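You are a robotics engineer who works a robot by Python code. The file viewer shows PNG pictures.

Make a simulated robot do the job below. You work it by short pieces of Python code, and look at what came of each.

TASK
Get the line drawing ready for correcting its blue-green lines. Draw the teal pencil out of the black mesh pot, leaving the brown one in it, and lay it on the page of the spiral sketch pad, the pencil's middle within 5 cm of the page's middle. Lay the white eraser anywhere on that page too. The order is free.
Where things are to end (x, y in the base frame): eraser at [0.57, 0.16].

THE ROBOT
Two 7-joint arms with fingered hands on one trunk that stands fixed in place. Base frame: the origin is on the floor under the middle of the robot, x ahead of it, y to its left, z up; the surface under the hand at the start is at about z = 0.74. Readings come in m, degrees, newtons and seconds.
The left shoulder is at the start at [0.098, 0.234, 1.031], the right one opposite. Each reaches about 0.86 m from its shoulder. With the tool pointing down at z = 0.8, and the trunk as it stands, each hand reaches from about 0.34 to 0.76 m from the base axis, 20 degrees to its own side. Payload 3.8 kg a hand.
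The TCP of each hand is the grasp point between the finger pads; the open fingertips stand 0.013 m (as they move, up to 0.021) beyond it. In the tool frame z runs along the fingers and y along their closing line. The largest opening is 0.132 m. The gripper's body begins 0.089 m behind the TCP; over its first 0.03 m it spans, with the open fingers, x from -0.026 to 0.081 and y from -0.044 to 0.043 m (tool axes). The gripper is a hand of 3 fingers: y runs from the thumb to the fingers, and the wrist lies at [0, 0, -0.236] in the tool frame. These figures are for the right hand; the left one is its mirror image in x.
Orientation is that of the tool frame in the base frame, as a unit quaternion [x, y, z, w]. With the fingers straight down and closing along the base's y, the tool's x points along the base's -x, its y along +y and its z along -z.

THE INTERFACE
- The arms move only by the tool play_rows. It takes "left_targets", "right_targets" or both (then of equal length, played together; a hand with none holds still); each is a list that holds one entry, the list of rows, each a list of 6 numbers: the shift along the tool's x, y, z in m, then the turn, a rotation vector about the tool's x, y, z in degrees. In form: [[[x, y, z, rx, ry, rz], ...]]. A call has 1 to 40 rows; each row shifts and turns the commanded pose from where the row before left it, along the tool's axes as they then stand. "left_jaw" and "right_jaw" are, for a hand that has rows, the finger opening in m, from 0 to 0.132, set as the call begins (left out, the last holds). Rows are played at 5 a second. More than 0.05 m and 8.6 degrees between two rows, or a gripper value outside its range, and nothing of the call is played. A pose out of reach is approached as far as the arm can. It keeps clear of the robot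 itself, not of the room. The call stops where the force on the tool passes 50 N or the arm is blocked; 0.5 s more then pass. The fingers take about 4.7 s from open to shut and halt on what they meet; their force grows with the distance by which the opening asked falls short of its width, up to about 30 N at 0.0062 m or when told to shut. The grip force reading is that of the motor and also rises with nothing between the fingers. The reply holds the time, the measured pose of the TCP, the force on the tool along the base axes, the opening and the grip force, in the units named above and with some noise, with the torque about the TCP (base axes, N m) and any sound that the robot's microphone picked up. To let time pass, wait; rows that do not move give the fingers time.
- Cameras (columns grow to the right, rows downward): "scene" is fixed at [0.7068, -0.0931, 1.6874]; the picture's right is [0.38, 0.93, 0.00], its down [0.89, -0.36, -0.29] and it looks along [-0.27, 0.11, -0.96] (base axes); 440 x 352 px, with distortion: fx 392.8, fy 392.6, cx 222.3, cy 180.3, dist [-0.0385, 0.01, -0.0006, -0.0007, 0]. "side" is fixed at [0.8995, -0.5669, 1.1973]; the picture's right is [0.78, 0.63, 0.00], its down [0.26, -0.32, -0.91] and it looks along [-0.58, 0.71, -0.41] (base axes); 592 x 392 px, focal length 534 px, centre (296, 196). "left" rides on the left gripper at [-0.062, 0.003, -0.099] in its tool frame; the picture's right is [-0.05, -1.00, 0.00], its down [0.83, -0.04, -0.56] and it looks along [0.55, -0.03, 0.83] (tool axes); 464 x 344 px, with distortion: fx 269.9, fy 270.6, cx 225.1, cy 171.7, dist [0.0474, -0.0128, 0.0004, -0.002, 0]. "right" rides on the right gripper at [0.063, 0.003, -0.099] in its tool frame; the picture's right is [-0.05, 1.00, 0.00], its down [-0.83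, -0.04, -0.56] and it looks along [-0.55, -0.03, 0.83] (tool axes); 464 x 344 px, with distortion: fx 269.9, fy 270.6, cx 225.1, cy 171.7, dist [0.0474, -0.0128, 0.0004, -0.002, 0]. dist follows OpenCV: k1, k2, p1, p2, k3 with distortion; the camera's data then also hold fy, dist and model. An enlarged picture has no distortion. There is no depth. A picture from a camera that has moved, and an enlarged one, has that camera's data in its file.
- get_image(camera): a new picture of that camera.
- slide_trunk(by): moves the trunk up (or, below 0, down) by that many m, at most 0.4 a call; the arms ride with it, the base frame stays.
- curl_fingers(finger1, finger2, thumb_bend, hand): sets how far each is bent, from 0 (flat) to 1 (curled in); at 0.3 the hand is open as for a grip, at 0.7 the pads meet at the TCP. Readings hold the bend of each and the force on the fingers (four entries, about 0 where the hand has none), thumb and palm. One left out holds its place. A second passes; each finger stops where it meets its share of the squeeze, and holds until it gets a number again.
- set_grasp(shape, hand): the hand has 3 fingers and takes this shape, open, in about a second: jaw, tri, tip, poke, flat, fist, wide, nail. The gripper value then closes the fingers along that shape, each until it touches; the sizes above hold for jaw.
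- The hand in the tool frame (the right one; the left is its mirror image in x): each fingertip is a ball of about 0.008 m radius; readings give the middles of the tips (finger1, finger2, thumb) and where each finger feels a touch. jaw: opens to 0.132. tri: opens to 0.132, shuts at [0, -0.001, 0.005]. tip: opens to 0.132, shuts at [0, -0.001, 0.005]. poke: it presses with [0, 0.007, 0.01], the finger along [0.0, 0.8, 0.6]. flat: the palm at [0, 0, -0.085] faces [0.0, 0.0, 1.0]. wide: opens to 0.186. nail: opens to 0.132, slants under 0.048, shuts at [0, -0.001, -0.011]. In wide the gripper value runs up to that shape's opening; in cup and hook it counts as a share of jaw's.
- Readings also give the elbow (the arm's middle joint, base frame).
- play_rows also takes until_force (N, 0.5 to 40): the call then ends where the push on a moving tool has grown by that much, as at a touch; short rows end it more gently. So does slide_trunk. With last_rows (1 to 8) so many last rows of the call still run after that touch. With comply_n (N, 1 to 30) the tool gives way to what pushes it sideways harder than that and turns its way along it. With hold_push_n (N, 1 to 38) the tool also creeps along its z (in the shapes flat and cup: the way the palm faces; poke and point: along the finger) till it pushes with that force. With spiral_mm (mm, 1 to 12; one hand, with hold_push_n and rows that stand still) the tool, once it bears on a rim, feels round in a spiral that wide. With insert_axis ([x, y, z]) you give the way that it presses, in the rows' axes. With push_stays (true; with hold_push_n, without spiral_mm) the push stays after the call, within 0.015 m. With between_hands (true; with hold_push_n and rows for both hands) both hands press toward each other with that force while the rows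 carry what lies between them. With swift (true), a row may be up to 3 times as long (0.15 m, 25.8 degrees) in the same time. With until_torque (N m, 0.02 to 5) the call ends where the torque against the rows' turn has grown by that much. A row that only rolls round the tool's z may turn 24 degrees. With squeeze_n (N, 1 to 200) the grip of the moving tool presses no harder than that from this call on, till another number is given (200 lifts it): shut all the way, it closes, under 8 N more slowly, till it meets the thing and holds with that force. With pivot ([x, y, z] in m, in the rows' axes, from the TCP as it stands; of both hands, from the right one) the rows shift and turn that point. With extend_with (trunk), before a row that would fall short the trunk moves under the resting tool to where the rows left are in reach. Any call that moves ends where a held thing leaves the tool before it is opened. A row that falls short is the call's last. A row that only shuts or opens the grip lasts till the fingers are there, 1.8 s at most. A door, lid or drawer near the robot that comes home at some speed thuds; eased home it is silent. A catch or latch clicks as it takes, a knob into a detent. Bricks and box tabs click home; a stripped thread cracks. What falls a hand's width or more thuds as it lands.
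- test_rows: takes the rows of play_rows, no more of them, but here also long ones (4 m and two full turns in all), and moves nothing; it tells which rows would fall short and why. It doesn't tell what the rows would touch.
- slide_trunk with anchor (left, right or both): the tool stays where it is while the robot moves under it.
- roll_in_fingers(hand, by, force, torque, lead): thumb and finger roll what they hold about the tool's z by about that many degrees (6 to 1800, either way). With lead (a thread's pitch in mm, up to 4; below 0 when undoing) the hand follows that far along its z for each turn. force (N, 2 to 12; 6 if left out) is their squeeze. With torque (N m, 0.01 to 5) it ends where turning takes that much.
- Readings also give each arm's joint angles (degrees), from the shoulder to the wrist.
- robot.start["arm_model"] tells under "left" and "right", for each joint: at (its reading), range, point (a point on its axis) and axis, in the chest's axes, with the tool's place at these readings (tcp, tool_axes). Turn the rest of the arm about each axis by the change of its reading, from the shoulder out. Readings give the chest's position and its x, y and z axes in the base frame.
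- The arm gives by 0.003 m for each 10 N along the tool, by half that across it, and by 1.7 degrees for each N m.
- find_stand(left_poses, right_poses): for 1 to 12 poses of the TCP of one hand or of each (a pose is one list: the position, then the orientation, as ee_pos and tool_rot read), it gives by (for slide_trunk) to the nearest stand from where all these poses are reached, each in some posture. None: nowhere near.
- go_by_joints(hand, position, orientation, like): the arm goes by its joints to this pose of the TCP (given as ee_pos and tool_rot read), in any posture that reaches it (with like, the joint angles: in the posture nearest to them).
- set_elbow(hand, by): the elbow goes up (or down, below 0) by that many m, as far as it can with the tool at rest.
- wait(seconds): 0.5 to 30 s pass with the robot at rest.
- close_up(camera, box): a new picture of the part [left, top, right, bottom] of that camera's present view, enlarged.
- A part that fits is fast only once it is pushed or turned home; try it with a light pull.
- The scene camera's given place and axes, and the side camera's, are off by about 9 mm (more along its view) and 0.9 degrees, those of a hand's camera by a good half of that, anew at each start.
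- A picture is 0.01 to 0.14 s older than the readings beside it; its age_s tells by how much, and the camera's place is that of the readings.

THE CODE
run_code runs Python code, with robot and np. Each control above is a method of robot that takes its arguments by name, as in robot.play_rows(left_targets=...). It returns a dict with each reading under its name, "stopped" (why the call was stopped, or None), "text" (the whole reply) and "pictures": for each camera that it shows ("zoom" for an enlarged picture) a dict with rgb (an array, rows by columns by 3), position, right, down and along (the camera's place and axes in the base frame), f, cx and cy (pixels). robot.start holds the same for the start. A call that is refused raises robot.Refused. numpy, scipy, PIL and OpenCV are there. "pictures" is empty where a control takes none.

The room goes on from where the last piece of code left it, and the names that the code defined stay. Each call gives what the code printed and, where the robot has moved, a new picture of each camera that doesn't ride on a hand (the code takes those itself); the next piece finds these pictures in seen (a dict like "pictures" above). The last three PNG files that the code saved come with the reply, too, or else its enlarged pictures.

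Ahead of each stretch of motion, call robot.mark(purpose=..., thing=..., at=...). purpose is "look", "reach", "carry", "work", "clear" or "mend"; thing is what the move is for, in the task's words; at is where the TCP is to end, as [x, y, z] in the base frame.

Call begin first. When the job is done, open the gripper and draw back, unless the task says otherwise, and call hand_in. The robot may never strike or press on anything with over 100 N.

Request:
begin()

```text
The code runs in /workdir/runs/start0.
time_s: 0.0
left_ee_pos: [0.4659, 0.2421, 1.0113]
left_tool_rot: [0.0, 1.0, 0.0, 0.0]
left_contact_force: [-0.4, -0.7, 0.7]
left_torque: [0.0, -0.01, 0.02]
left_width: 0.1317
left_grip_force: 0.1
left_shape: jaw
left_bend: [0.3, 0.3, 0.3]
left_finger forces: [0.0, 0.1, 0.0, 0.1, 0.0, 0.1]
left_fingertips: [[-0.0116, 0.0741, 0.005], [0.0121, 0.0745, 0.0052], [0.0001, -0.0748, 0.0031]]
left_joint angles: [119.7, 78.0, -50.5, 104.6, -69.3, 115.2, -28.6]
left_elbow: [0.3132, 0.4612, 1.1103]
right_ee_pos: [0.4929, -0.1289, 1.0026]
right_tool_rot: [-0.001, 1.0, 0.0, 0.001]
right_contact_force: [0.5, 1.0, 0.6]
right_torque: [-0.01, 0.05, -0.01]
right_width: 0.132
right_grip_force: 0.0
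right_shape: jaw
right_bend: [0.3, 0.3, 0.3]
right_finger forces: [0.0, 0.0, 0.0, 0.1, 0.0, 0.0]
right_fingertips: [[0.0112, 0.0741, 0.0044], [-0.0122, 0.0745, 0.0054], [-0.0004, -0.0751, 0.0044]]
right_joint angles: [123.7, 58.2, -52.6, 96.4, 105.0, -115.2, -18.4]
right_elbow: [0.3835, -0.3728, 1.105]
trunk travel left (down, up): [-0.326, 0.156]
chest position: [0.0509, -0.0006, 1.0265]
chest axes: [[0.8582, -0.0002, -0.5133], [0.0002, 1.0, 0.0], [0.5133, -0.0001, 0.8582]]
at 0 s; pictures: scene, side
```

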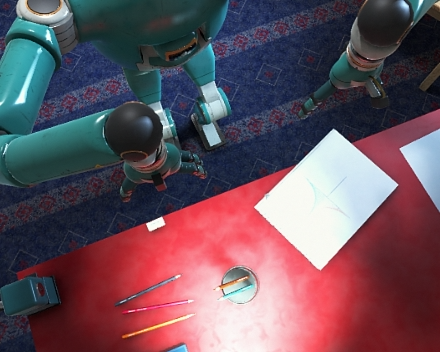

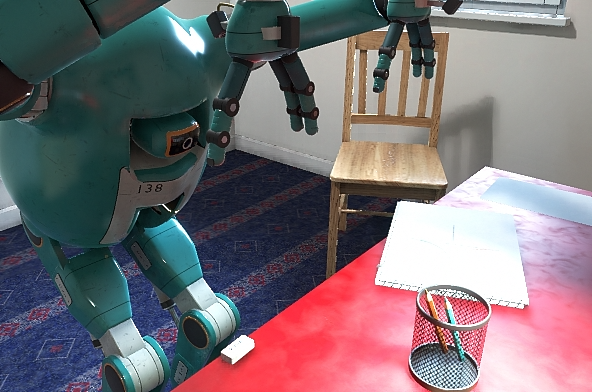

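```python
from PIL import Image
import json
print(robot.start.keys())
for k,v in robot.start['pictures'].items():
    print(k,{a:b for a,b in v.items() if a!='rgb'})
print(robot.start['arm_model'])
def sv(p,name,s=1):
    im=Image.fromarray(np.asarray(p['rgb']).astype('uint8'))
    if s!=1: im=im.resize((int(im.width*s),int(im.height*s)),Image.LANCZOS)
    im.save(name)
z1=robot.close_up(camera='scene',box=[205,255,275,315])
print(z1['text']); z1=z1['pictures']['zoom']; print({a:b for a,b in z1.items() if a!='rgb'}, z1['rgb'].shape)
z2=robot.close_up(camera='side',box=[390,272,510,392])['pictures']['zoom']
z3=robot.close_up(camera='scene',box=[130,200,180,248])['pictures']['zoom']
sv(z1,'a.png');sv(z2,'b.png');sv(z3,'c.png')
```

```text
dict_keys(['stopped', 'text', 'time_s', 'left_ee_pos', 'left_tool_rot', 'left_contact_force', 'left_torque', 'left_width', 'left_grip_force', 'left_shape', 'left_bend', 'left_finger forces', 'left_fingertips', 'left_joint angles', 'left_elbow', 'right_ee_pos', 'right_tool_rot', 'right_contact_force', 'right_torque', 'right_width', 'right_grip_force', 'right_shape', 'right_bend', 'right_finger forces', 'right_fingertips', 'right_joint angles', 'right_elbow', 'trunk travel left (down, up)', 'chest position', 'chest axes', 'pictures', 'arm_model'])
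scene {'position': array([ 0.7068, -0.0931,  1.6874]), 'right': array([0.3772, 0.9261, 0.    ]), 'down': array([ 0.886 , -0.3609, -0.291 ]), 'along': array([-0.2695,  0.1098, -0.9567]), 'f': 392.8, 'cx': 222.3, 'cy': 180.3, 'fy': 392.6, 'dist': array([-0.0385,  0.01  , -0.0006, -0.0007,  0.    ]), 'model': 'radial', 'age_s': 0.028}
right {'position': array([ 0.4312, -0.1253,  1.1031]), 'right': array([5.290e-02, 9.986e-01, 2.000e-04]), 'down': array([ 0.829 , -0.044 ,  0.5575]), 'along': array([ 0.5567, -0.0293, -0.8302]), 'f': 269.9, 'cx': 225.1, 'cy': 171.7, 'fy': 270.6, 'dist': array([ 0.0474, -0.0128,  0.0004, -0.002 ,  0.    ]), 'model': 'radial', 'age_s': 0.047}
left {'position': array([0.5297, 0.2465, 1.1099]), 'right': array([ 0.0529, -0.9985, -0.001 ]), 'down': array([-0.8303, -0.0445,  0.5556]), 'along': array([-0.5549, -0.0287, -0.8314]), 'f': 269.9, 'cx': 225.1, 'cy': 171.7, 'fy': 270.6, 'dist': array([ 0.0474, -0.0128,  0.0004, -0.002 ,  0.    ]), 'model': 'radial', 'age_s': 0.043}
side {'position': array([ 0.8995, -0.5669,  1.1973]), 'right': array([0.7758, 0.6309, 0.    ]), 'down': array([ 0.2587, -0.3182, -0.912 ]), 'along': array([-0.5754,  0.7076, -0.4101]), 'f': 533.8, 'cx': 296.0, 'cy': 196.0, 'age_s': 0.035}
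{'left': {'at': [119.71, 77.97, -50.52, 104.64, -69.28, 115.16, -28.63], 'range': [[-66.0, 170.0], [-23.0, 147.0], [-147.0, 147.0], [2.0, 144.0], [-164.0, 164.0], [-115.0, 115.0], [-172.0, 172.0]], 'point': [[0.02, 0.1739, 0.0], [0.0377, 0.2339, 0.0291], [0.0787, 0.3076, 0.0765], [0.1824, 0.4613, 0.2086], [0.2112, 0.4028, 0.284], [0.2424, 0.242, 0.403], [0.2706, 0.242, 0.3558]], 'axis': [[0.0, -0.9553, -0.2955], [-0.4957, -0.2567, 0.8297], [-0.424, -0.7623, -0.4891], [0.8645, -0.1797, -0.4694], [-0.154, 0.7943, -0.5877], [0.7533, 0.4793, 0.4504], [-0.5133, 0.0003, 0.8582]], 'slides': [False, False, False, False, False, False, False], 'tcp': [0.3637, 0.242, 0.2001], 'tool_axes': [[-0.8582, -0.0002, -0.5133], [0.0, 1.0, -0.0003], [0.5133, -0.0003, -0.8582]]}, 'right': {'at': [123.66, 58.16, -52.61, 96.38, 104.98, -115.17, -18.44], 'range': [[-66.0, 170.0], [-23.0, 147.0], [-147.0, 147.0], [2.0, 144.0], [-164.0, 164.0], [-115.0, 115.0], [-172.0, 172.0]], 'point': [[0.02, -0.1739, 0.0], [0.037, -0.2335, 0.0303], [0.0978, -0.2822, 0.0877], [0.2425, -0.3717, 0.2389], [0.2638, -0.3021, 0.307], [0.2692, -0.1283, 0.4105], [0.2975, -0.1283, 0.3634]], 'axis': [[0.0, -0.9553, 0.2955], [0.5543, -0.246, -0.7951], [0.6285, -0.5027, 0.5936], [-0.7718, -0.3077, 0.5565], [0.0266, 0.8587, 0.5118], [0.8132, -0.3163, 0.4884], [0.5148, -0.0002, -0.8573]], 'slides': [False, False, False, False, False, False, False], 'tcp': [0.3909, -0.1283, 0.2079], 'tool_axes': [[-0.8573, 0.0, -0.5148], [0.0001, 1.0, -0.0002], [0.5148, -0.0002, -0.8573]]}}
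5.77 times; it has an f, cx and cy of its own
{'position': array([ 0.7068, -0.0931,  1.6874]), 'right': array([0.3772, 0.9261, 0.    ]), 'down': array([ 0.886 , -0.3609, -0.291 ]), 'along': array([-0.2695,  0.1098, -0.9567]), 'f': 2268.2, 'cx': 117.0, 'cy': -432.2, 'age_s': 0.028} (351, 440, 3)
at 0 s; pictures: a.png, b.png, c.png
```

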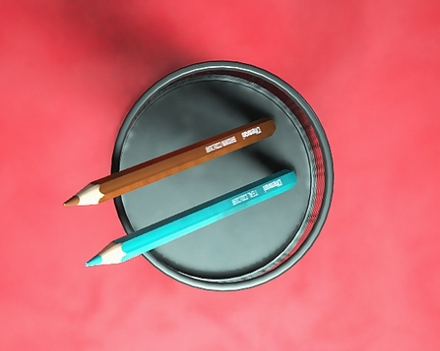

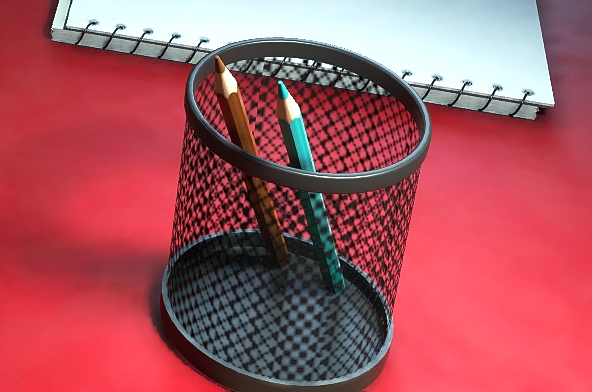

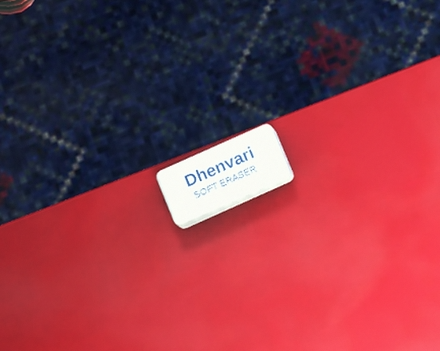

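```python
z4=robot.close_up(camera='scene',box=[240,120,420,280])['pictures']['zoom']
z5=robot.close_up(camera='side',box=[190,320,285,385])['pictures']['zoom']
r0=robot.get_image(camera='right')['pictures']['right']
l0=robot.get_image(camera='left')['pictures']['left']
sv(z4,'a.png',2);sv(z5,'b.png')
Image.fromarray(np.hstack([l0['rgb'],r0['rgb']])).resize((1856,688),Image.LANCZOS).save('c.png')
```

```text
at 0 s; pictures: a.png, b.png, c.png
```

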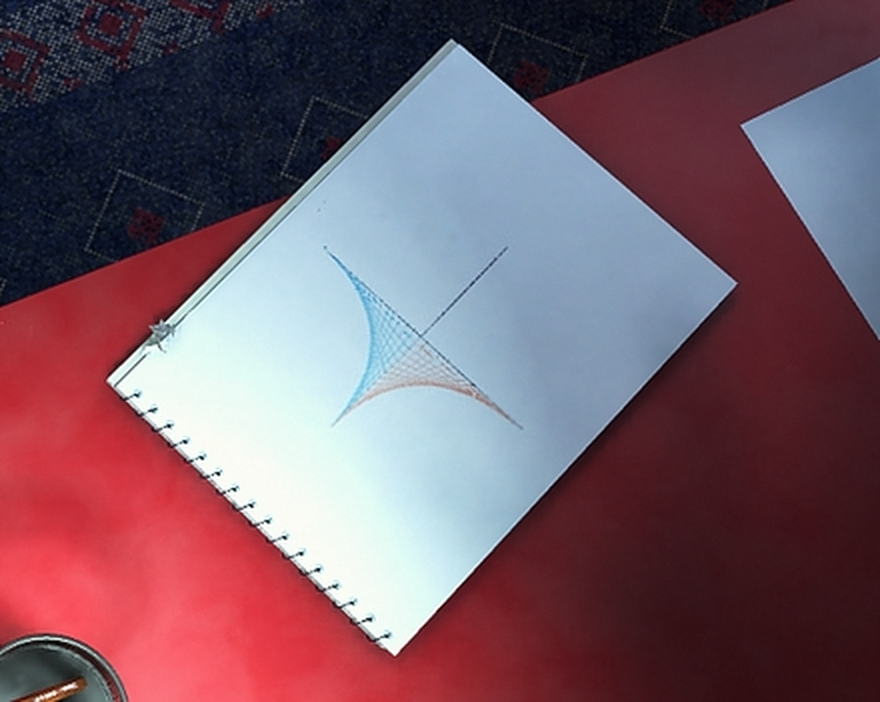

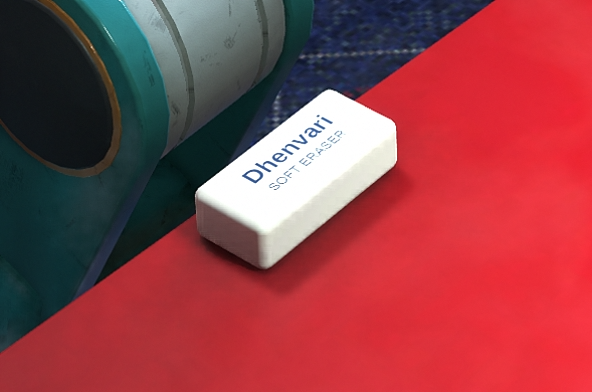

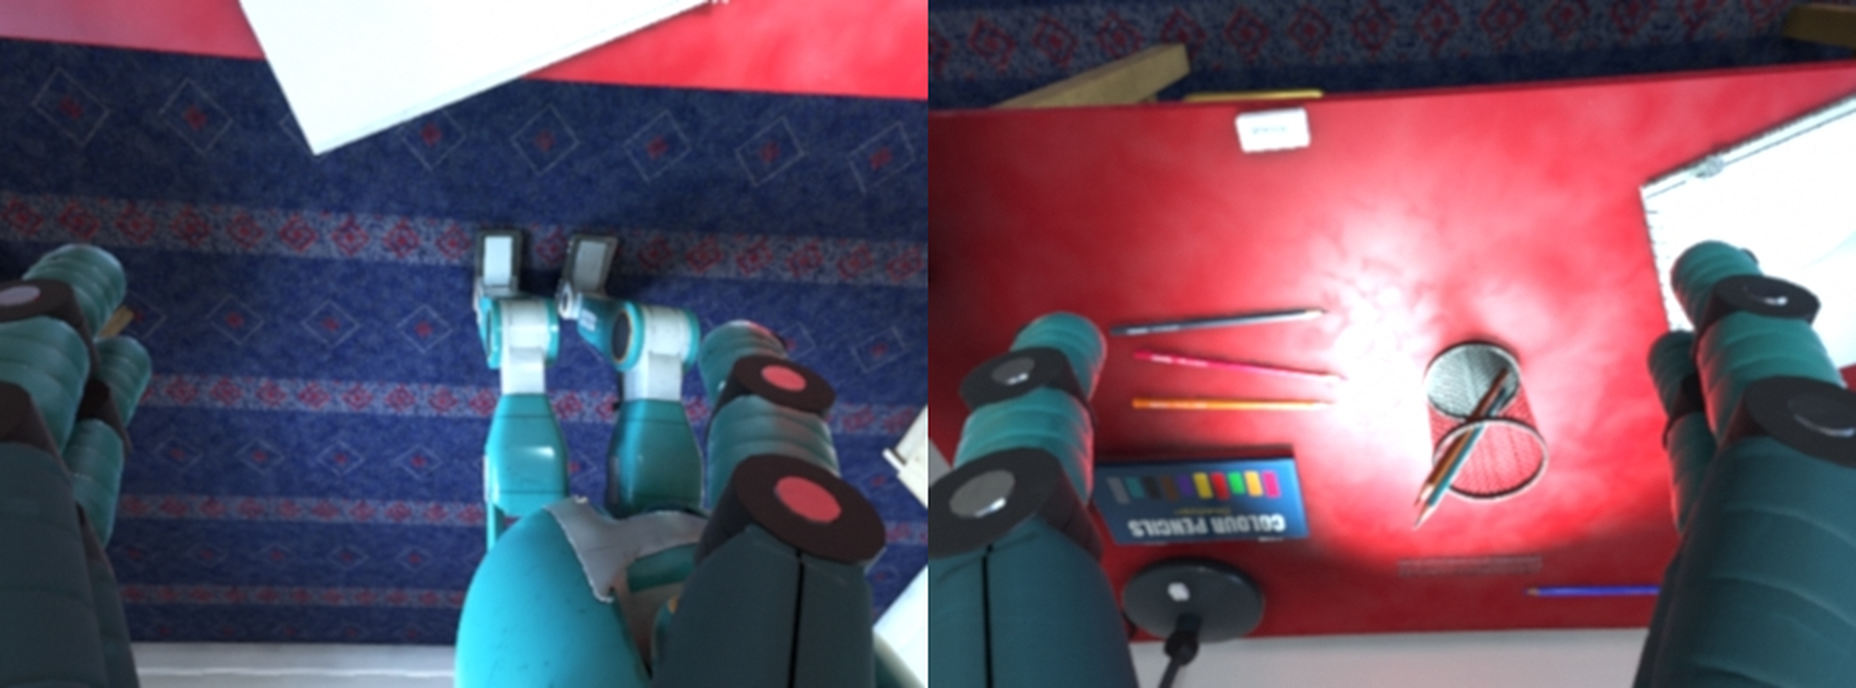

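```python
import cv2
from scipy.spatial.transform import Rotation as Rot
def ray(p,u,v):
    fy=p.get('fy',p['f'])
    if 'dist' in p and p['dist'] is not None:
        K=np.array([[p['f'],0,p['cx']],[0,fy,p['cy']],[0,0,1.]])
        x,y=cv2.undistortPoints(np.array([[[u,v]]],float),K,np.array(p['dist'],float))[0,0]
    else: x,y=(u-p['cx'])/p['f'],(v-p['cy'])/fy
    d=np.array(p['along'])+x*np.array(p['right'])+y*np.array(p['down'])
    return np.array(p['position']),d/np.linalg.norm(d)
def onz(p,u,v,z):
    o,d=ray(p,u,v); return o+d*(z-o[2])/d[2]
def tri(*obs):
    A=np.zeros((3,3));b=np.zeros(3);R=[]
    for p,u,v in obs:
        o,d=ray(p,u,v);M=np.eye(3)-np.outer(d,d);A+=M;b+=M@o;R.append((o,M))
    x=np.linalg.solve(A,b)
    return x,[round(float(np.linalg.norm(M@(x-o))),4) for o,M in R]
def proj(p,X):
    X=np.array(X)-p['position'];z=X@p['along'];x=X@p['right']/z;y=X@p['down']/z
    if 'dist' in p and p['dist'] is not None:
        k1,k2,p1,p2,k3=p['dist'];r2=x*x+y*y;s=1+k1*r2+k2*r2*r2
        x,y=x*s+2*p1*x*y+p2*(r2+2*x*x),y*s+p1*(r2+2*y*y)+2*p2*x*y
    return np.array([p['cx']+p['f']*x,p['cy']+p.get('fy',p['f'])*y])
np.set_printoptions(precision=4,suppress=True)
z6=robot.close_up(camera='right',box=[215,165,335,270])['pictures']['zoom']
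z7=robot.close_up(camera='right',box=[135,35,213,95])['pictures']['zoom']
z8=robot.close_up(camera='right',box=[335,20,464,150])['pictures']['zoom']
sv(z6,'a.png',2);sv(z7,'b.png',2);sv(z8,'c.png',2)
```

```text
at 0 s; pictures: a.png, b.png, c.png
```

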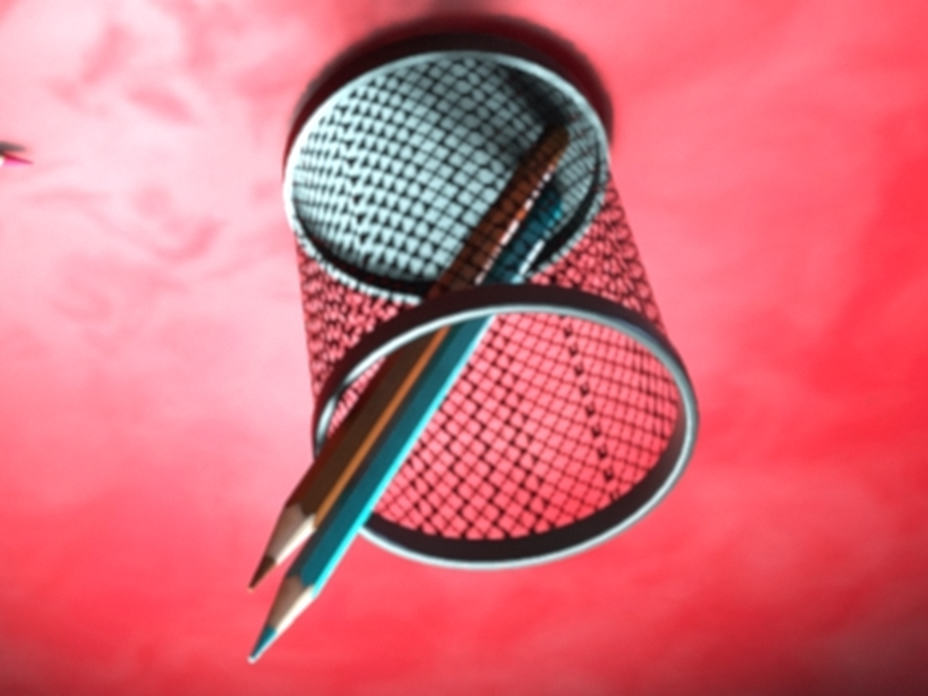

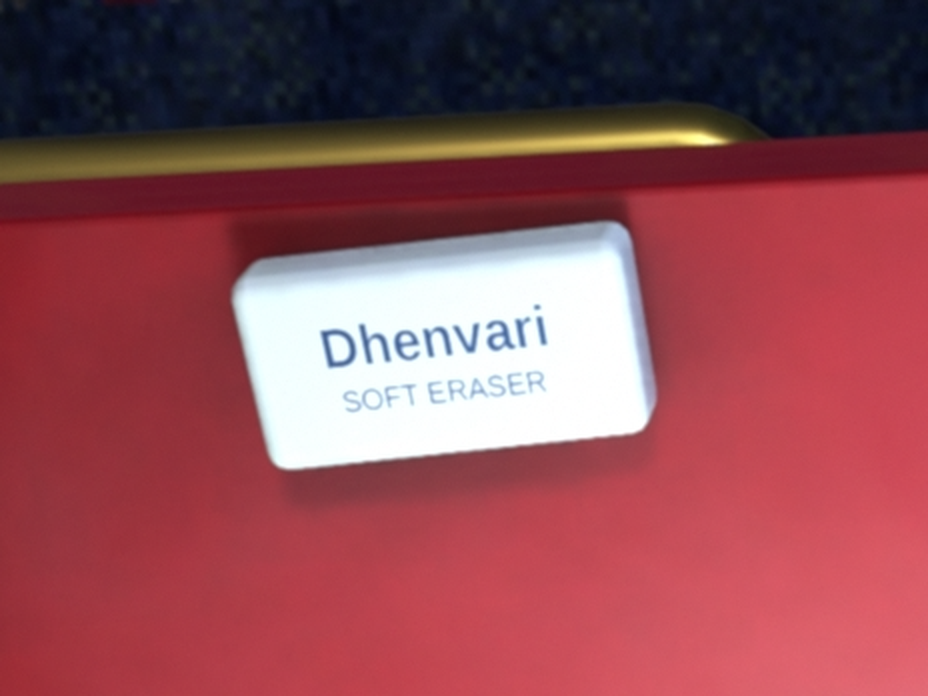

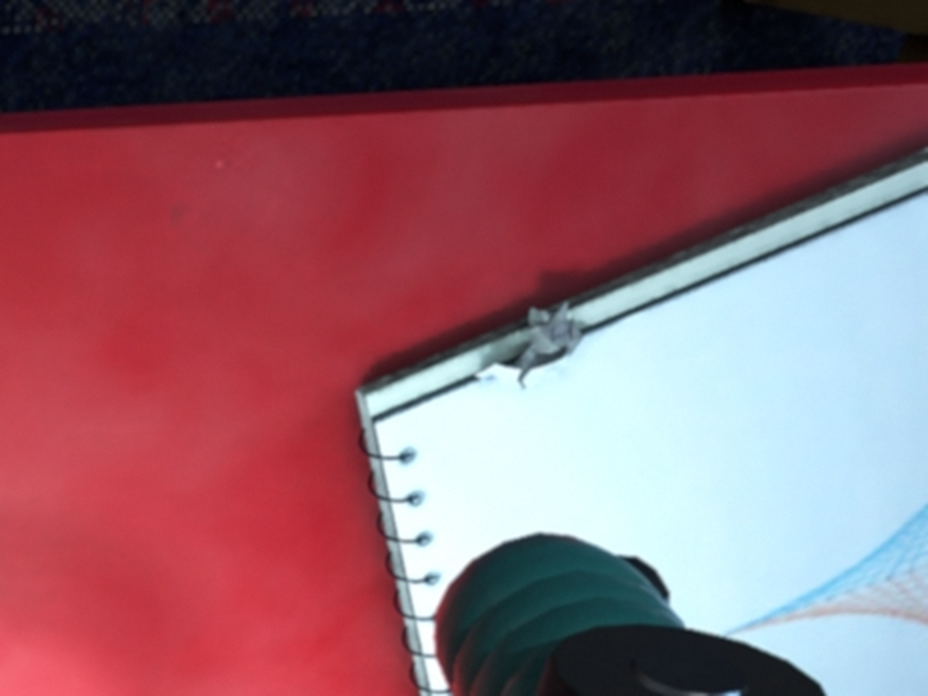

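```python
def h(p,u,v): return (p,(u+.5)/2-.5,(v+.5)/2-.5)
O={
'teal tip':[(z1,86,265),(z2,280,81),h(z6,251,661)],
'brown tip':[(z1,64,204),(z2,217,55),h(z6,250,590)],
'teal cone base':[(z1,118,253),(z2,290,115),h(z6,303,583)],
'brown cone base':[(z1,97,192),(z2,227,90),h(z6,303,515)],
'teal end':[(z1,294,177),(z2,336,289),h(z6,555,198)],
'brown end':[(z1,273,126),(z2,281,264),h(z6,560,132)],
'er D':[(z3,189,181),(z5,256,177),h(z7,338,348)],
'er i':[(z3,252,150),(z5,319,117),h(z7,539,311)],
'er c1':[(z3,178,226),(z5,264,235),h(z7,278,469)],
'er c2':[(z3,295,179),(z5,397,122),h(z7,647,431)],
'pad c':[h(z4,116,387),h(z8,376,422),(robot.start['pictures']['side'],376,278)],
'pad c2':[h(z4,396,655),(z2,554,105)],
'pad c3':[h(z4,458,43),(l0,158,77),(robot.start['pictures']['side'],397,202)],
'pad c4':[h(z4,737,284),(robot.start['pictures']['side'],513,215)],
}
for k,o in O.items():
    print(k,*tri(*o))
    if len(o)==3: print('     ',tri(o[0],o[1])[0],tri(o[0],o[2])[0],tri(o[1],o[2])[0])
```

```text
teal tip [ 0.718  -0.1106  0.8785] [0.0147, 0.0105, 0.0092]
      [ 0.7139 -0.1006  0.8654] [ 0.7053 -0.111   0.8948] [ 0.7294 -0.117   0.878 ]
brown tip [ 0.6965 -0.1103  0.8791] [0.0146, 0.0102, 0.0095]
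      [ 0.6916 -0.1001  0.8657] [ 0.6844 -0.1107  0.896 ] [ 0.7078 -0.1169  0.8784]
teal cone base [ 0.7189 -0.0992  0.8595] [0.0151, 0.0104, 0.0094]
      [ 0.7144 -0.0889  0.8456] [ 0.706  -0.0999  0.8771] [ 0.73   -0.1055  0.8589]
brown cone base [ 0.6971 -0.099   0.8602] [0.0155, 0.0102, 0.0101]
      [ 0.6916 -0.0879  0.8449] [ 0.6847 -0.0995  0.8793] [ 0.7084 -0.1058  0.8596]
teal end [ 0.7203 -0.0242  0.7372] [0.018, 0.0096, 0.0113]
      [ 0.7139 -0.0102  0.7171] [ 0.7071 -0.0276  0.7634] [ 0.7303 -0.0312  0.7374]
brown end [ 0.6984 -0.0245  0.7377] [0.0179, 0.0091, 0.0116]
      [ 0.6912 -0.0101  0.7172] [ 0.6863 -0.0279  0.7646] [ 0.7083 -0.0319  0.7382]
er D [ 0.4948 -0.1986  0.7492] [0.0168, 0.0075, 0.0127]
      [ 0.478  -0.1889  0.7249] [ 0.4944 -0.187   0.8095] [ 0.5045 -0.2069  0.7502]
er i [ 0.4923 -0.1765  0.749 ] [0.0169, 0.0072, 0.013]
      [ 0.4755 -0.1658  0.7251] [ 0.4924 -0.1674  0.8085] [ 0.5017 -0.1852  0.7506]
er c1 [ 0.507  -0.2077  0.7472] [0.0171, 0.008, 0.0129]
      [ 0.49   -0.198   0.7215] [ 0.5054 -0.1952  0.8056] [ 0.5167 -0.2164  0.7482]
er c2 [ 0.5058 -0.1666  0.7481] [0.0163, 0.0069, 0.0126]
      [ 0.4902 -0.1558  0.7249] [ 0.5046 -0.1593  0.8012] [ 0.5147 -0.1754  0.7498]
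pad c [0.553  0.0546 0.7484] [0.0151, 0.0123, 0.0044]
      [0.5509 0.0502 0.7671] [0.5415 0.0687 0.7322] [0.5605 0.0442 0.7524]
pad c2 [0.7442 0.153  0.7283] [0.0106, 0.0106]
pad c3 [0.4271 0.3376 0.7372] [0.0078, 0.0064, 0.0049]
      [0.4413 0.3178 0.7953] [0.4219 0.3496 0.7289] [0.4312 0.332  0.7383]
pad c4 [0.6273 0.4313 0.7318] [0.0091, 0.0091]
at 0 s; pictures: none, as the robot has not moved
```

```python
S=robot.start
def tips(r,hand):
    R=Rot.from_quat(r[hand+'_tool_rot']); return np.array(r[hand+'_ee_pos'])+R.apply(np.array(r[hand+'_fingertips']))
from PIL import ImageDraw
def ov(p,pts,s=2,rad=None):
    im=Image.fromarray(np.asarray(p['rgb']).astype('uint8')); im=im.resize((im.width*s,im.height*s),Image.LANCZOS)
    d=ImageDraw.Draw(im)
    for X in pts:
        u,v=(proj(p,X)+.5)*s-.5
        r=3 if rad is None else rad*p['f']*s/((X-p['position'])@p['along'])
        d.ellipse([u-r,v-r,u+r,v+r],outline=(255,255,0))
    return im
TR,TL=tips(S,'right'),tips(S,'left')
for c in ['scene','side']:
    print(c,[proj(S['pictures'][c],x) for x in list(TR)+list(TL)])
f1=robot.close_up(camera='side',box=[190,85,335,180])['pictures']['zoom']
f2=robot.close_up(camera='side',box=[355,35,455,101])['pictures']['zoom']
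f3=robot.close_up(camera='scene',box=[110,135,215,215])['pictures']['zoom']
f4=robot.close_up(camera='scene',box=[290,50,390,130])['pictures']['zoom']
ov(f1,TR,2,.008).save('a.png');ov(f2,TL,2,.008).save('b.png')
Image.fromarray(np.hstack([np.array(ov(f3,TR,2,.008)),np.array(ov(f4,TL,2,.008))])).save('c.png')
```

```text
scene [array([195.4491, 173.3542]), array([200.298 , 184.6878]), array([120.4272, 208.9377]), array([372.6898, 101.7856]), array([367.0263,  91.7178]), array([301.4833, 122.4067])]
side [array([295.0894, 126.2311]), array([309.7229, 130.2947]), array([215.705 , 159.6657]), array([425.6429,  74.1316]), array([413.6691,  72.5306]), array([375.9119,  86.6945])]
at 0 s; pictures: a.png, b.png, c.png
```

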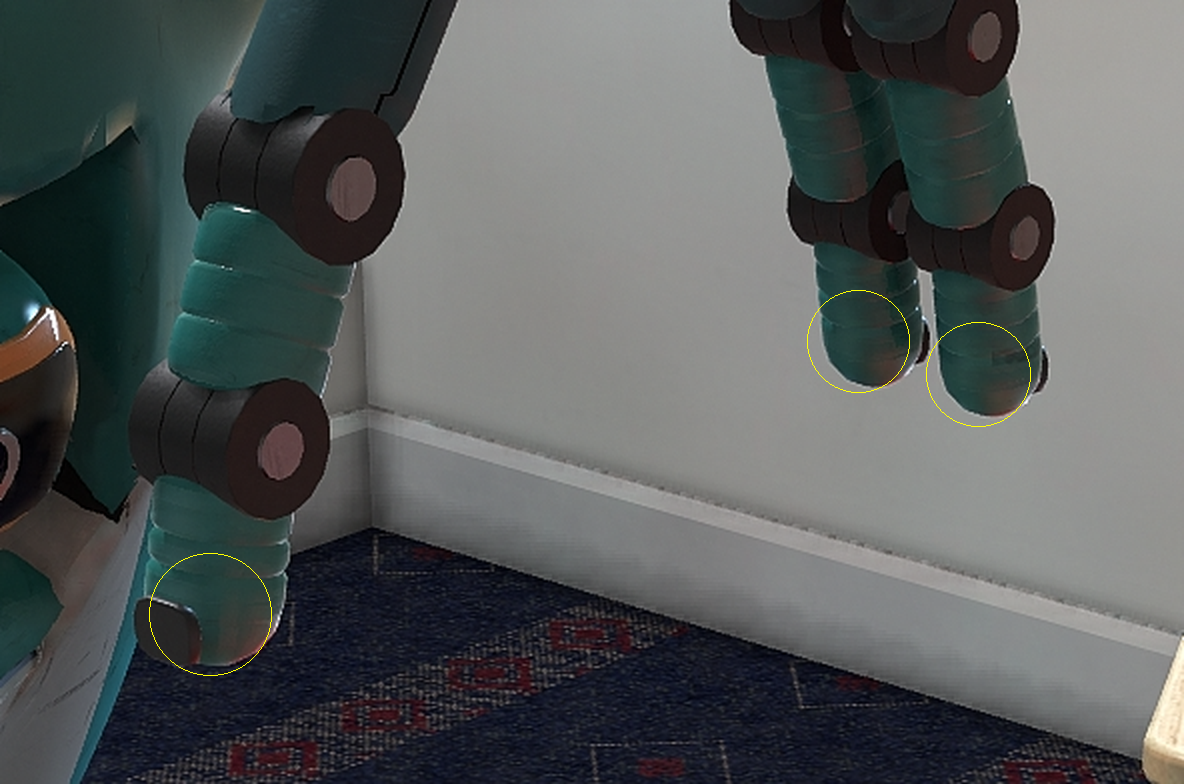

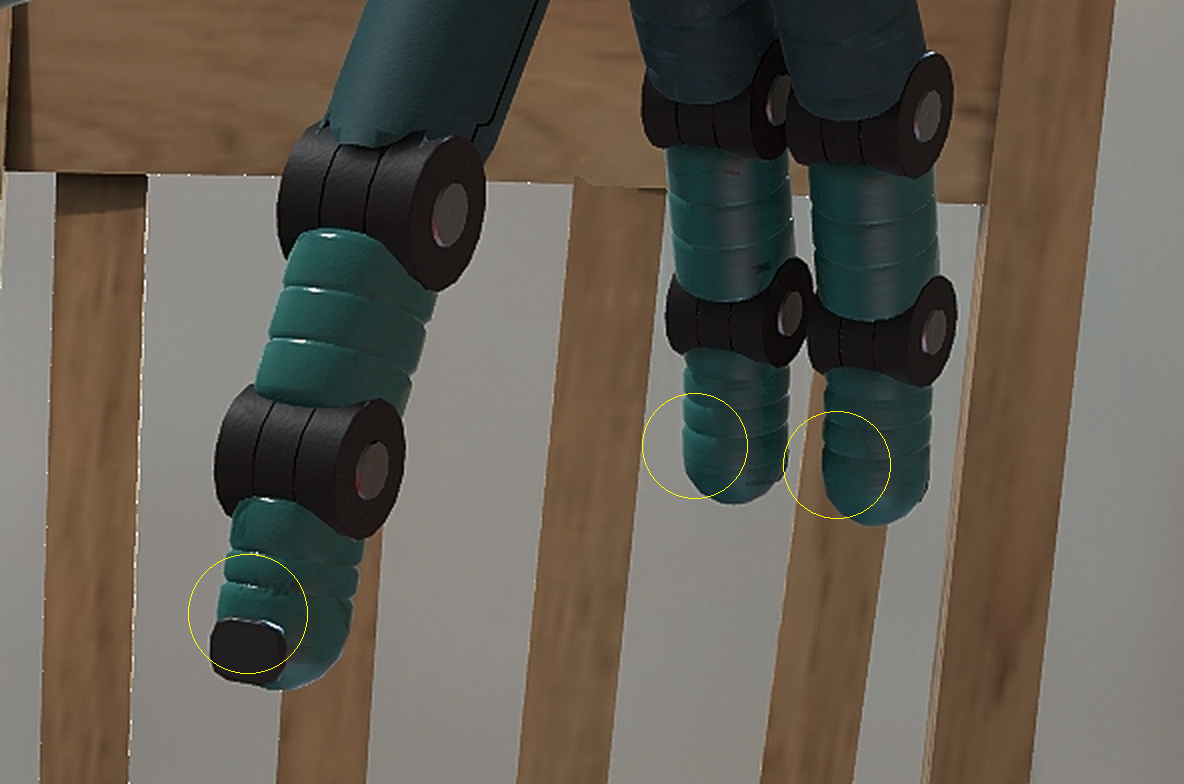

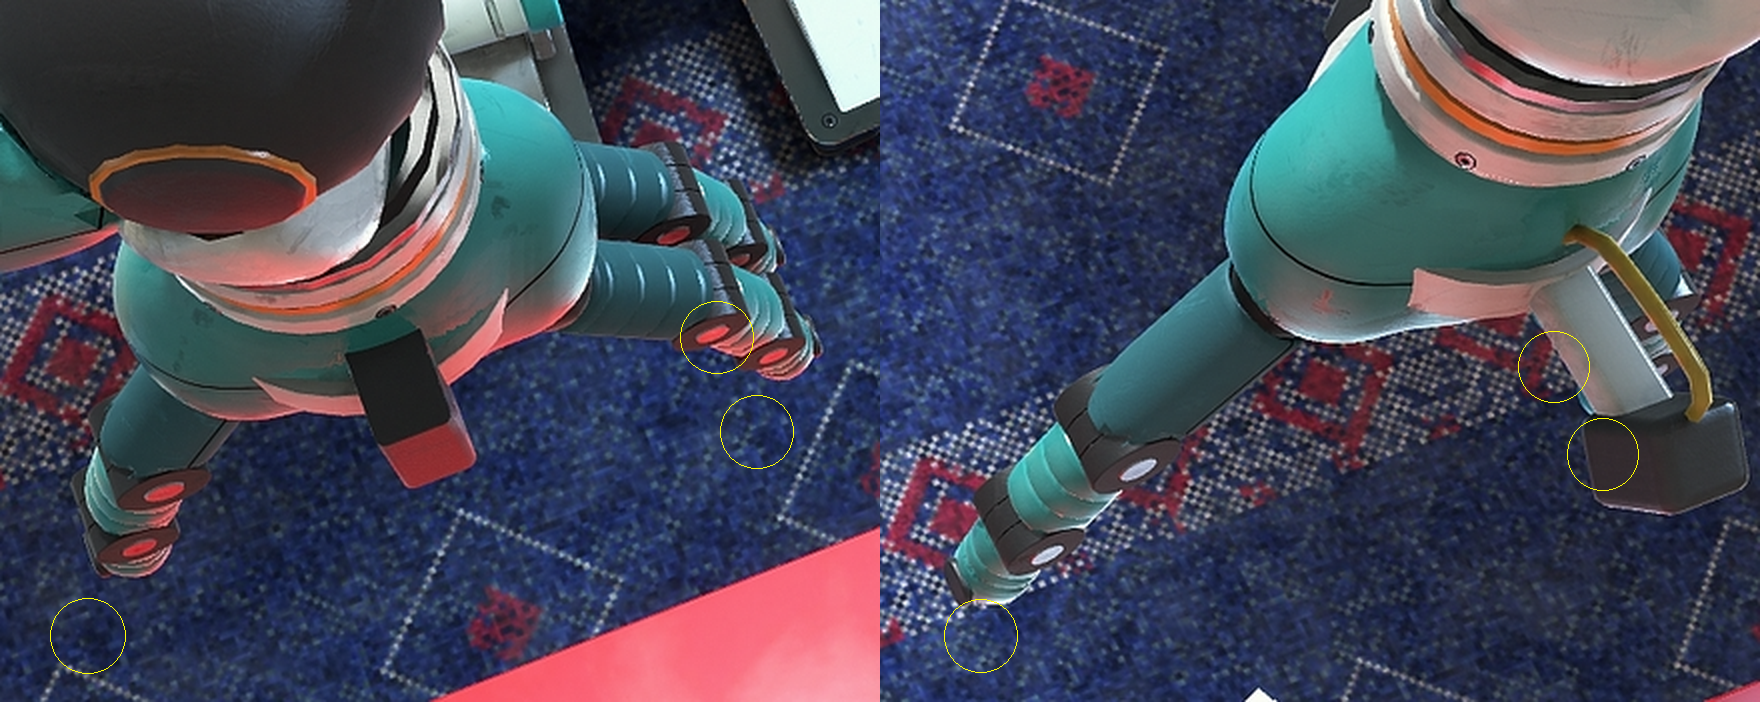

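```python
g1=robot.close_up(camera='right',box=[10,140,110,215])['pictures']['zoom']
g2=robot.close_up(camera='right',box=[335,110,455,210])['pictures']['zoom']
ov(g1,TR,2,.008).save('a.png');ov(g2,TR,2,.008).save('b.png')
z9=robot.close_up(camera='side',box=[365,190,545,315])['pictures']['zoom']
sv(z9,'c.png',2)
```

```text
at 0 s; pictures: a.png, b.png, c.png
```

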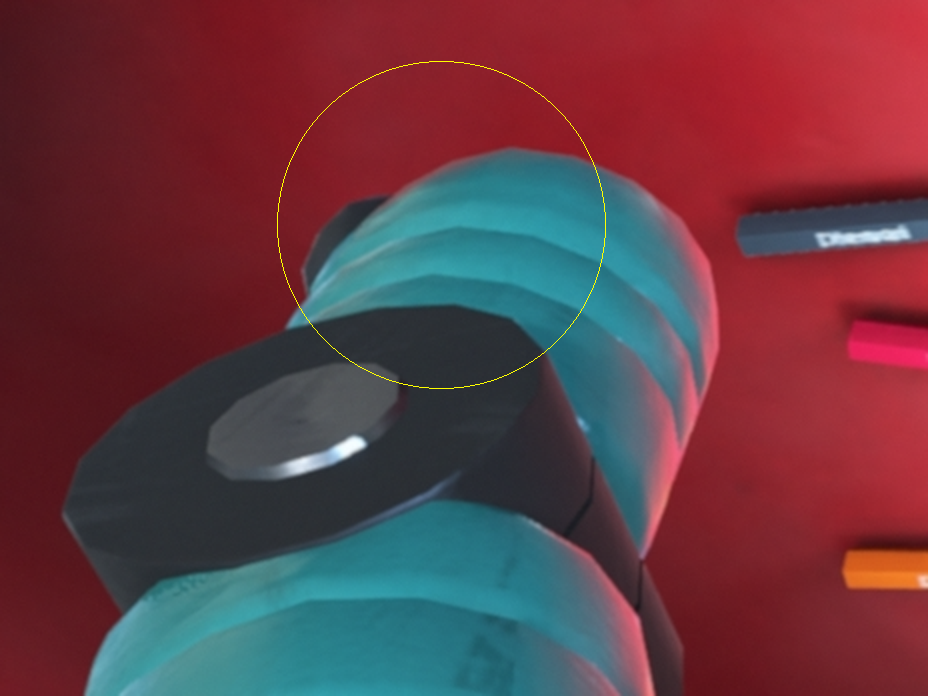

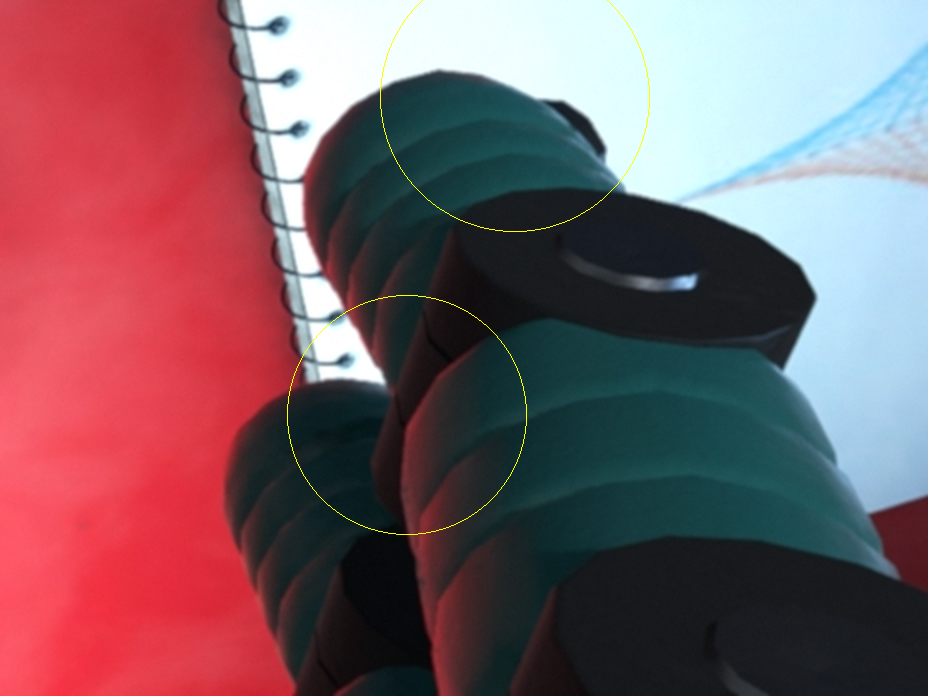

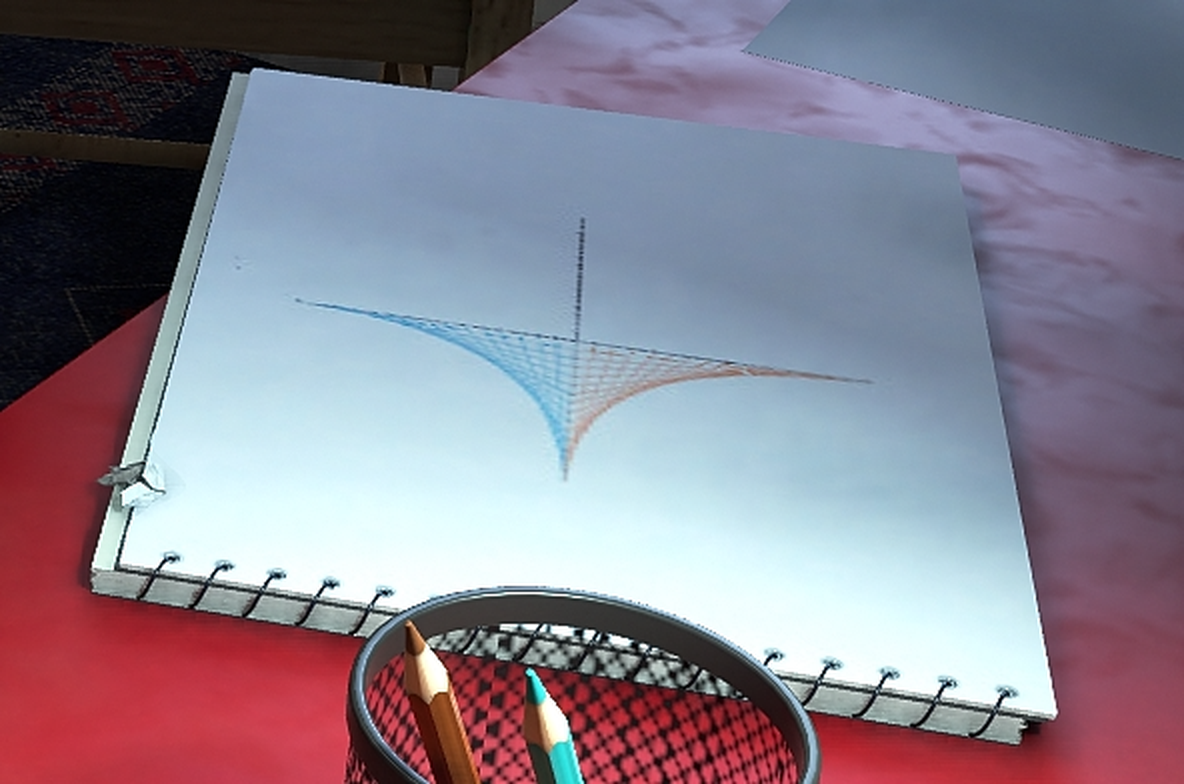

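```python
from scipy.optimize import least_squares
for p in (z1,z3,z4,f3,f4,S['pictures']['scene']): p['cam']='scene'
for p in (z2,z5,z9,f1,f2,S['pictures']['side']): p['cam']='side'
for p in (z6,z7,z8,g1,g2,r0): p['cam']='right'
l0['cam']='left'
O['pad c']=[h(z4,116,387),h(z8,376,422),h(z9,120,566)]
O['pad c2']=[h(z4,396,655),(z2,554,105),h(z9,1056,715)]
O['pad c3']=[h(z4,458,43),h(z9,252,68)]
O['pad c4']=[h(z4,737,284),h(z9,957,155)]
O['d0']=[h(z4,421,336),h(z9,576,340)]
O['d1']=[h(z4,324,246),h(z9,296,300)]
O['d2']=[h(z4,507,247),h(z9,583,218)]
O['d3']=[h(z4,523,429),h(z9,873,381)]
O['d4']=[h(z4,331,427),h(z9,565,481)]
O['sheet']=[h(z4,741,125),h(z9,745,51)]
O['hole1']=[h(z4,137,395),h(z9,171,557),h(z8,408,455)]
O['hole3']=[h(z4,169,426),h(z9,277,574),h(z8,425,538)]
KN=[(h(f1,872,336),TR[0]),(h(f1,992,366),TR[1]),(h(f1,216,602),TR[2]),
    (h(f2,877,471),TL[0]),(h(f2,735,451),TL[1]),(h(f2,285,627),TL[2]),
    (h(f3,746,240),TR[0]),(h(f3,782,344),TR[1]),(h(f3,130,539),TR[2]),(h(f4,115,566),TL[2]),
    (h(g1,528,320),TR[2]),(h(g2,440,207),TR[0]),(h(g2,345,498),TR[1])]
CN=['scene','side','right','left']
def corr(p,c):
    q=dict(p);B=np.array([p['right'],p['down'],p['along']]).T
    q['position']=np.array(p['position'])+B@c[:3]
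    B2=B@Rot.from_rotvec(c[3:]).as_matrix()
    q['right'],q['down'],q['along']=B2.T
    return q
def BA(O,KN,extra=None):
    keys=list(O);x0=np.r_[np.zeros(24),np.concatenate([tri(*O[k])[0] for k in keys])]
    def res(x):
        C={n:x[6*i:6*i+6] for i,n in enumerate(CN)};P=dict(zip(keys,x[24:].reshape(-1,3)));r=[]
        for n in CN:
            s=1 if n in('scene','side') else .55
            r+=list(C[n]/(s*np.array([.006,.006,.01,.011,.011,.011])))
        def e(o,X,sig):
            p,u,v=o;q=corr(p,C[p['cam']]);z=(X-q['position'])@q['along']
            return list((proj(q,X)-[u,v])*z/q['f']/sig)
        for k in keys:
            for o in O[k]: r+=e(o,P[k],.0015 if('end' in k or 'base' in k or 'er c' in k) else .0005)
        for o,X in KN: r+=e(o,X,.001)
        if extra: r+=extra(P)
        return np.array(r)
    s=least_squares(res,x0,loss='soft_l1',f_scale=2,x_scale=.01)
    C={n:s.x[6*i:6*i+6] for i,n in enumerate(CN)};P=dict(zip(keys,s.x[24:].reshape(-1,3)))
    cov=np.linalg.inv(s.jac.T@s.jac);sd=np.sqrt(np.diag(cov))[24:].reshape(-1,3)
    print('rms',np.sqrt(np.mean(s.fun**2)),np.abs(s.fun).max())
    for n in CN: print(n,C[n][:3],np.degrees(C[n][3:]))
    for k,d in zip(keys,sd): print(k,P[k],d)
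    return C,P
def flat(P):
    ks=['pad c','pad c2','pad c3','pad c4','d0','d1','d2','d3','d4'];z=np.array([P[k][2] for k in ks]);return list((z-z.mean())/.001)
C,P=BA(O,KN,flat)
```

```text
rms 0.534241100218086 2.733973385152575
scene [ 0.0039  0.0134 -0.0176] [-0.4605 -0.6888 -0.3389]
side [-0.0003  0.0024  0.0092] [ 0.2208 -0.1225 -0.4424]
right [ 0.0003 -0.0065 -0.007 ] [-0.7113  0.0296 -0.039 ]
left [0. 0. 0.] [-0.  0.  0.]
teal tip [ 0.7263 -0.1168  0.8804] [0.0011 0.0007 0.0013]
brown tip [ 0.7046 -0.1166  0.8805] [0.0011 0.0007 0.0012]
teal cone base [ 0.7267 -0.1052  0.8615] [0.0015 0.0012 0.0018]
brown cone base [ 0.7049 -0.105   0.8617] [0.0014 0.0012 0.0018]
teal end [ 0.7262 -0.0298  0.7411] [0.0017 0.0015 0.0023]
brown end [ 0.7044 -0.0301  0.7413] [0.0016 0.0014 0.0022]
er D [ 0.5015 -0.2057  0.7506] [0.0012 0.001  0.0014]
er i [ 0.4988 -0.1835  0.7505] [0.0012 0.0009 0.0014]
er c1 [ 0.5139 -0.2148  0.7486] [0.0015 0.0013 0.0022]
er c2 [ 0.5123 -0.1736  0.7496] [0.0015 0.0013 0.0022]
pad c [0.5594 0.0499 0.7483] [0.0012 0.001  0.0014]
pad c2 [0.7532 0.1332 0.7478] [0.0013 0.0015 0.0016]
pad c3 [0.4408 0.3251 0.7491] [0.0016 0.002  0.0015]
pad c4 [0.6364 0.4072 0.749 ] [0.0013 0.0024 0.0017]
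d0 [0.5968 0.2242 0.749 ] [0.0012 0.0016 0.0015]
d1 [0.5272 0.1956 0.749 ] [0.0013 0.0015 0.0015]
d2 [0.5672 0.2941 0.749 ] [0.0013 0.0018 0.0016]
d3 [0.667  0.2539 0.7491] [0.0012 0.0018 0.0016]
d4 [0.6258 0.1538 0.7491] [0.0012 0.0014 0.0015]
sheet [0.549  0.463  0.7391] [0.0015 0.0027 0.0019]
hole1 [0.5681 0.0592 0.7495] [0.0011 0.0011 0.0014]
hole3 [0.5912 0.0691 0.7494] [0.0012 0.0011 0.0014]
at 0 s; pictures: none, as the robot has not moved
```

```python
def cp(p,cam=None): return corr(p,C[cam or p['cam']])
def Z(o,z): return onz(cp(o[0]),o[1],o[2],z)
# pot rim (top bead) fit
rim=[(z1,222,64),(z1,330,176),(z1,222,288),(z1,114,172),(z1,146,97),(z1,299,97),(z1,299,254),
     (z2,280,40),(z2,429,125),(z2,340,176),(z2,190,85),(z2,250,156),(z2,370,63),
     h(z6,520,310),h(z6,692,420),h(z6,490,564),h(z6,320,440),h(z6,620,332),h(z6,620,531)]
def rr(x): return [np.linalg.norm(Z(o,x[2])[:2]-x[:2])-x[3] for o in rim]
s=least_squares(rr,[.715,-.055,.835,.04]);print('rim',s.x,np.abs(s.fun).max());RIM=s.x
for o in [(z3,155,171),(z3,273,121),(z3,297,179),(z3,178,229),h(z7,229,290),h(z7,612,248),h(z7,648,432),h(z7,274,473)]: print(Z(o,.750))
print('er bottom',[Z((z5,264,269),z) for z in (.739,.740,.741)])
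print('edge',Z(h(z7,0,221),.739),Z(h(z7,920,175),.739),Z((z3,0,225),.739),Z((z3,439,58),.739),Z((z5,0,353),.739),Z((z5,497,0),.739))
sc,sd=cp(S['pictures']['scene']),cp(S['pictures']['side'])
print('box',tri((sc,161,188),(sd,292,32)))
def pose(r,hand='right'): return np.array(r[hand+'_ee_pos']),Rot.from_quat(r[hand+'_tool_rot'])
def rows_from(p0,R0,poses):
    out=[]
    for p,R in poses:
        out.append([float(v) for v in np.r_[R0.inv().apply(np.array(p)-p0),(R0.inv()*R).as_rotvec(degrees=True)]]);p0,R0=np.array(p),R
    return out
DOWN=Rot.from_quat([0,1,0,0])
def yaw(a): return Rot.from_euler('z',a,degrees=True)*DOWN
p0,R0=pose(S)
for y1,y2 in [(-86,-67),(4,23)]:
    t=robot.test_rows(right_targets=[rows_from(p0,R0,[([.501,-.195,.82],yaw(y1)),([.501,-.195,.757],yaw(y1)),([.51,-.15,.82],yaw(y1)),([.57,.16,.80],yaw(y2)),([.57,.16,.767],yaw(y2))])])
    print(t['text'])
pl,Rl=pose(S,'left')
print(robot.find_stand(right_poses=[[.57,.16,.767,*yaw(23).as_quat()]])['text'])
print(robot.find_stand(left_poses=[[.501,-.195,.757,*yaw(4).as_quat()]])['text'])
```

```text
rim [ 0.7153 -0.06    0.836   0.0395] 0.0011462463399563305
[ 0.4936 -0.2156  0.75  ]
[ 0.4922 -0.173   0.75  ]
[ 0.5139 -0.172   0.75  ]
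[ 0.5151 -0.2146  0.75  ]
[ 0.4952 -0.2163  0.75  ]
[ 0.4931 -0.1752  0.75  ]
[ 0.512  -0.1738  0.75  ]
[ 0.5142 -0.2151  0.75  ]
er bottom [array([ 0.5127, -0.2146,  0.739 ]), array([ 0.5136, -0.2154,  0.74  ]), array([ 0.5144, -0.2161,  0.741 ])]
edge [ 0.4892 -0.2424  0.739 ] [ 0.4897 -0.1429  0.739 ] [ 0.489  -0.2717  0.739 ] [ 0.4899 -0.1135  0.739 ] [ 0.4902 -0.2641  0.739 ] [ 0.4902 -0.1191  0.739 ]
box (array([ 0.5391, -0.1313,  1.1231]), [0.0021, 0.0021])
every row is in reach
right fingertips at the last pose, as now bent (base frame): [[0.634, 0.2, 0.763], [0.644, 0.178, 0.763], [0.502, 0.131, 0.764]]
every row is in reach
right fingertips at the last pose, as now bent (base frame): [[0.531, 0.224, 0.763], [0.553, 0.233, 0.763], [0.6, 0.091, 0.764]]
by: None
by: None
at 0 s; pictures: scene, side
```

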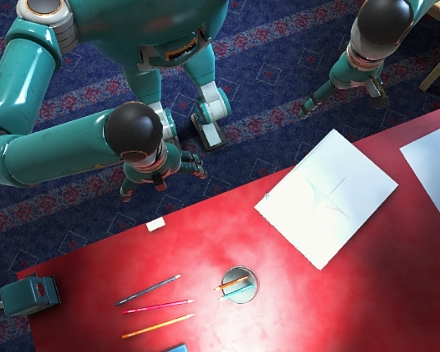

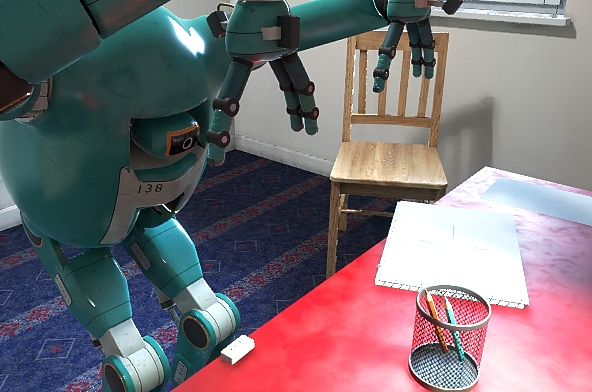

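```python
TIP=P['teal tip'].copy();AX=TIP-P['teal end'];LEN=np.linalg.norm(AX);AX/=LEN;print(AX,LEN)
X_,Y_,Z_=np.eye(3)
def frame(x,z):
    z=z/np.linalg.norm(z);x=x-z*(x@z);x/=np.linalg.norm(x);return Rot.from_matrix(np.array([x,np.cross(z,x),z]).T)
def pick_R(th,roll=0):
    t=np.radians(th);u=Rot.from_rotvec(AX*np.radians(roll)).apply(X_)
    return frame(-np.sin(t)*AX-np.cos(t)*u,-np.cos(t)*AX+np.sin(t)*u)
def lay_R(th,hd):
    t=np.radians(th);d=np.array([np.cos(np.radians(hd)),np.sin(np.radians(hd)),0])
    return frame(np.sin(t)*d+np.cos(t)*Z_,np.cos(t)*d-np.sin(t)*Z_)
MID=np.mean([P[k] for k in['pad c','pad c2','pad c3','pad c4']],0);print('mid',MID)
G=TIP-AX*.033;print(G)
for th in (35,42):
  for hd in (60,75,90,105):
    d=np.array([np.cos(np.radians(hd)),np.sin(np.radians(hd)),0]);L=MID+[.01,.01,.01]-d*.049
    Rp=pick_R(th);Rl_=lay_R(th,hd)
    t=robot.test_rows(right_targets=[rows_from(p0,R0,[(G-Rp.apply([0,0,.07]),Rp),(G,Rp),(G+AX*.125,Rp),(L+[0,-.05,.1],Rl_),(L,Rl_)])])
    print(th,hd,'wrist',G-Rp.apply([0,0,.236]),L-Rl_.apply([0,0,.236]),t['text'].split('right fingertips')[0])
print(robot.find_stand(right_poses=[[*G,*pick_R(40).as_quat()]]))
print(robot.find_stand(right_poses=[[.5,-.195,.757,*yaw(0).as_quat()]]))
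```

```text
[ 0.0001 -0.5302  0.8479] 0.16425256907385727
mid [0.5975 0.2288 0.7485]
[ 0.7263 -0.0994  0.8524]
35 60 wrist [ 0.5909 -0.2019  1.0163] [0.4863 0.029  0.8939] every row is in reach

35 75 wrist [ 0.5909 -0.2019  1.0163] [0.5447 0.0048 0.8939] every row is in reach

35 90 wrist [ 0.5909 -0.2019  1.0163] [ 0.6075 -0.0035  0.8939] every row is in reach

35 105 wrist [ 0.5909 -0.2019  1.0163] [0.6702 0.0048 0.8939] right hand would fall short: row 5 (row 5: the arm is stretched; short by 0.031 m and 0.0 degrees; the last pose is in reach with the trunk moved by -0.05 m; with extend_with the robot looks for a place from which the rows are in reach)

42 60 wrist [ 0.5683 -0.1923  1.0011] [0.4953 0.0445 0.9164] every row is in reach

42 75 wrist [ 0.5683 -0.1923  1.0011] [0.5494 0.0221 0.9164] every row is in reach

42 90 wrist [ 0.5683 -0.1923  1.0011] [0.6075 0.0144 0.9164] every row is in reach

42 105 wrist [ 0.5683 -0.1923  1.0011] [0.6655 0.0221 0.9164] right hand would fall short: row 5 (row 5: the arm is stretched; short by 0.03 m and 0.0 degrees; the last pose is in reach with the trunk moved by -0.05 m; with extend_with the robot looks for a place from which the rows are in reach)

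{'stopped': None, 'text': 'by: 0.0', 'by': 0.0, 'pictures': {}}
{'stopped': None, 'text': 'by: 0.0', 'by': 0.0, 'pictures': {}}
at 0 s; pictures: scene, side
```

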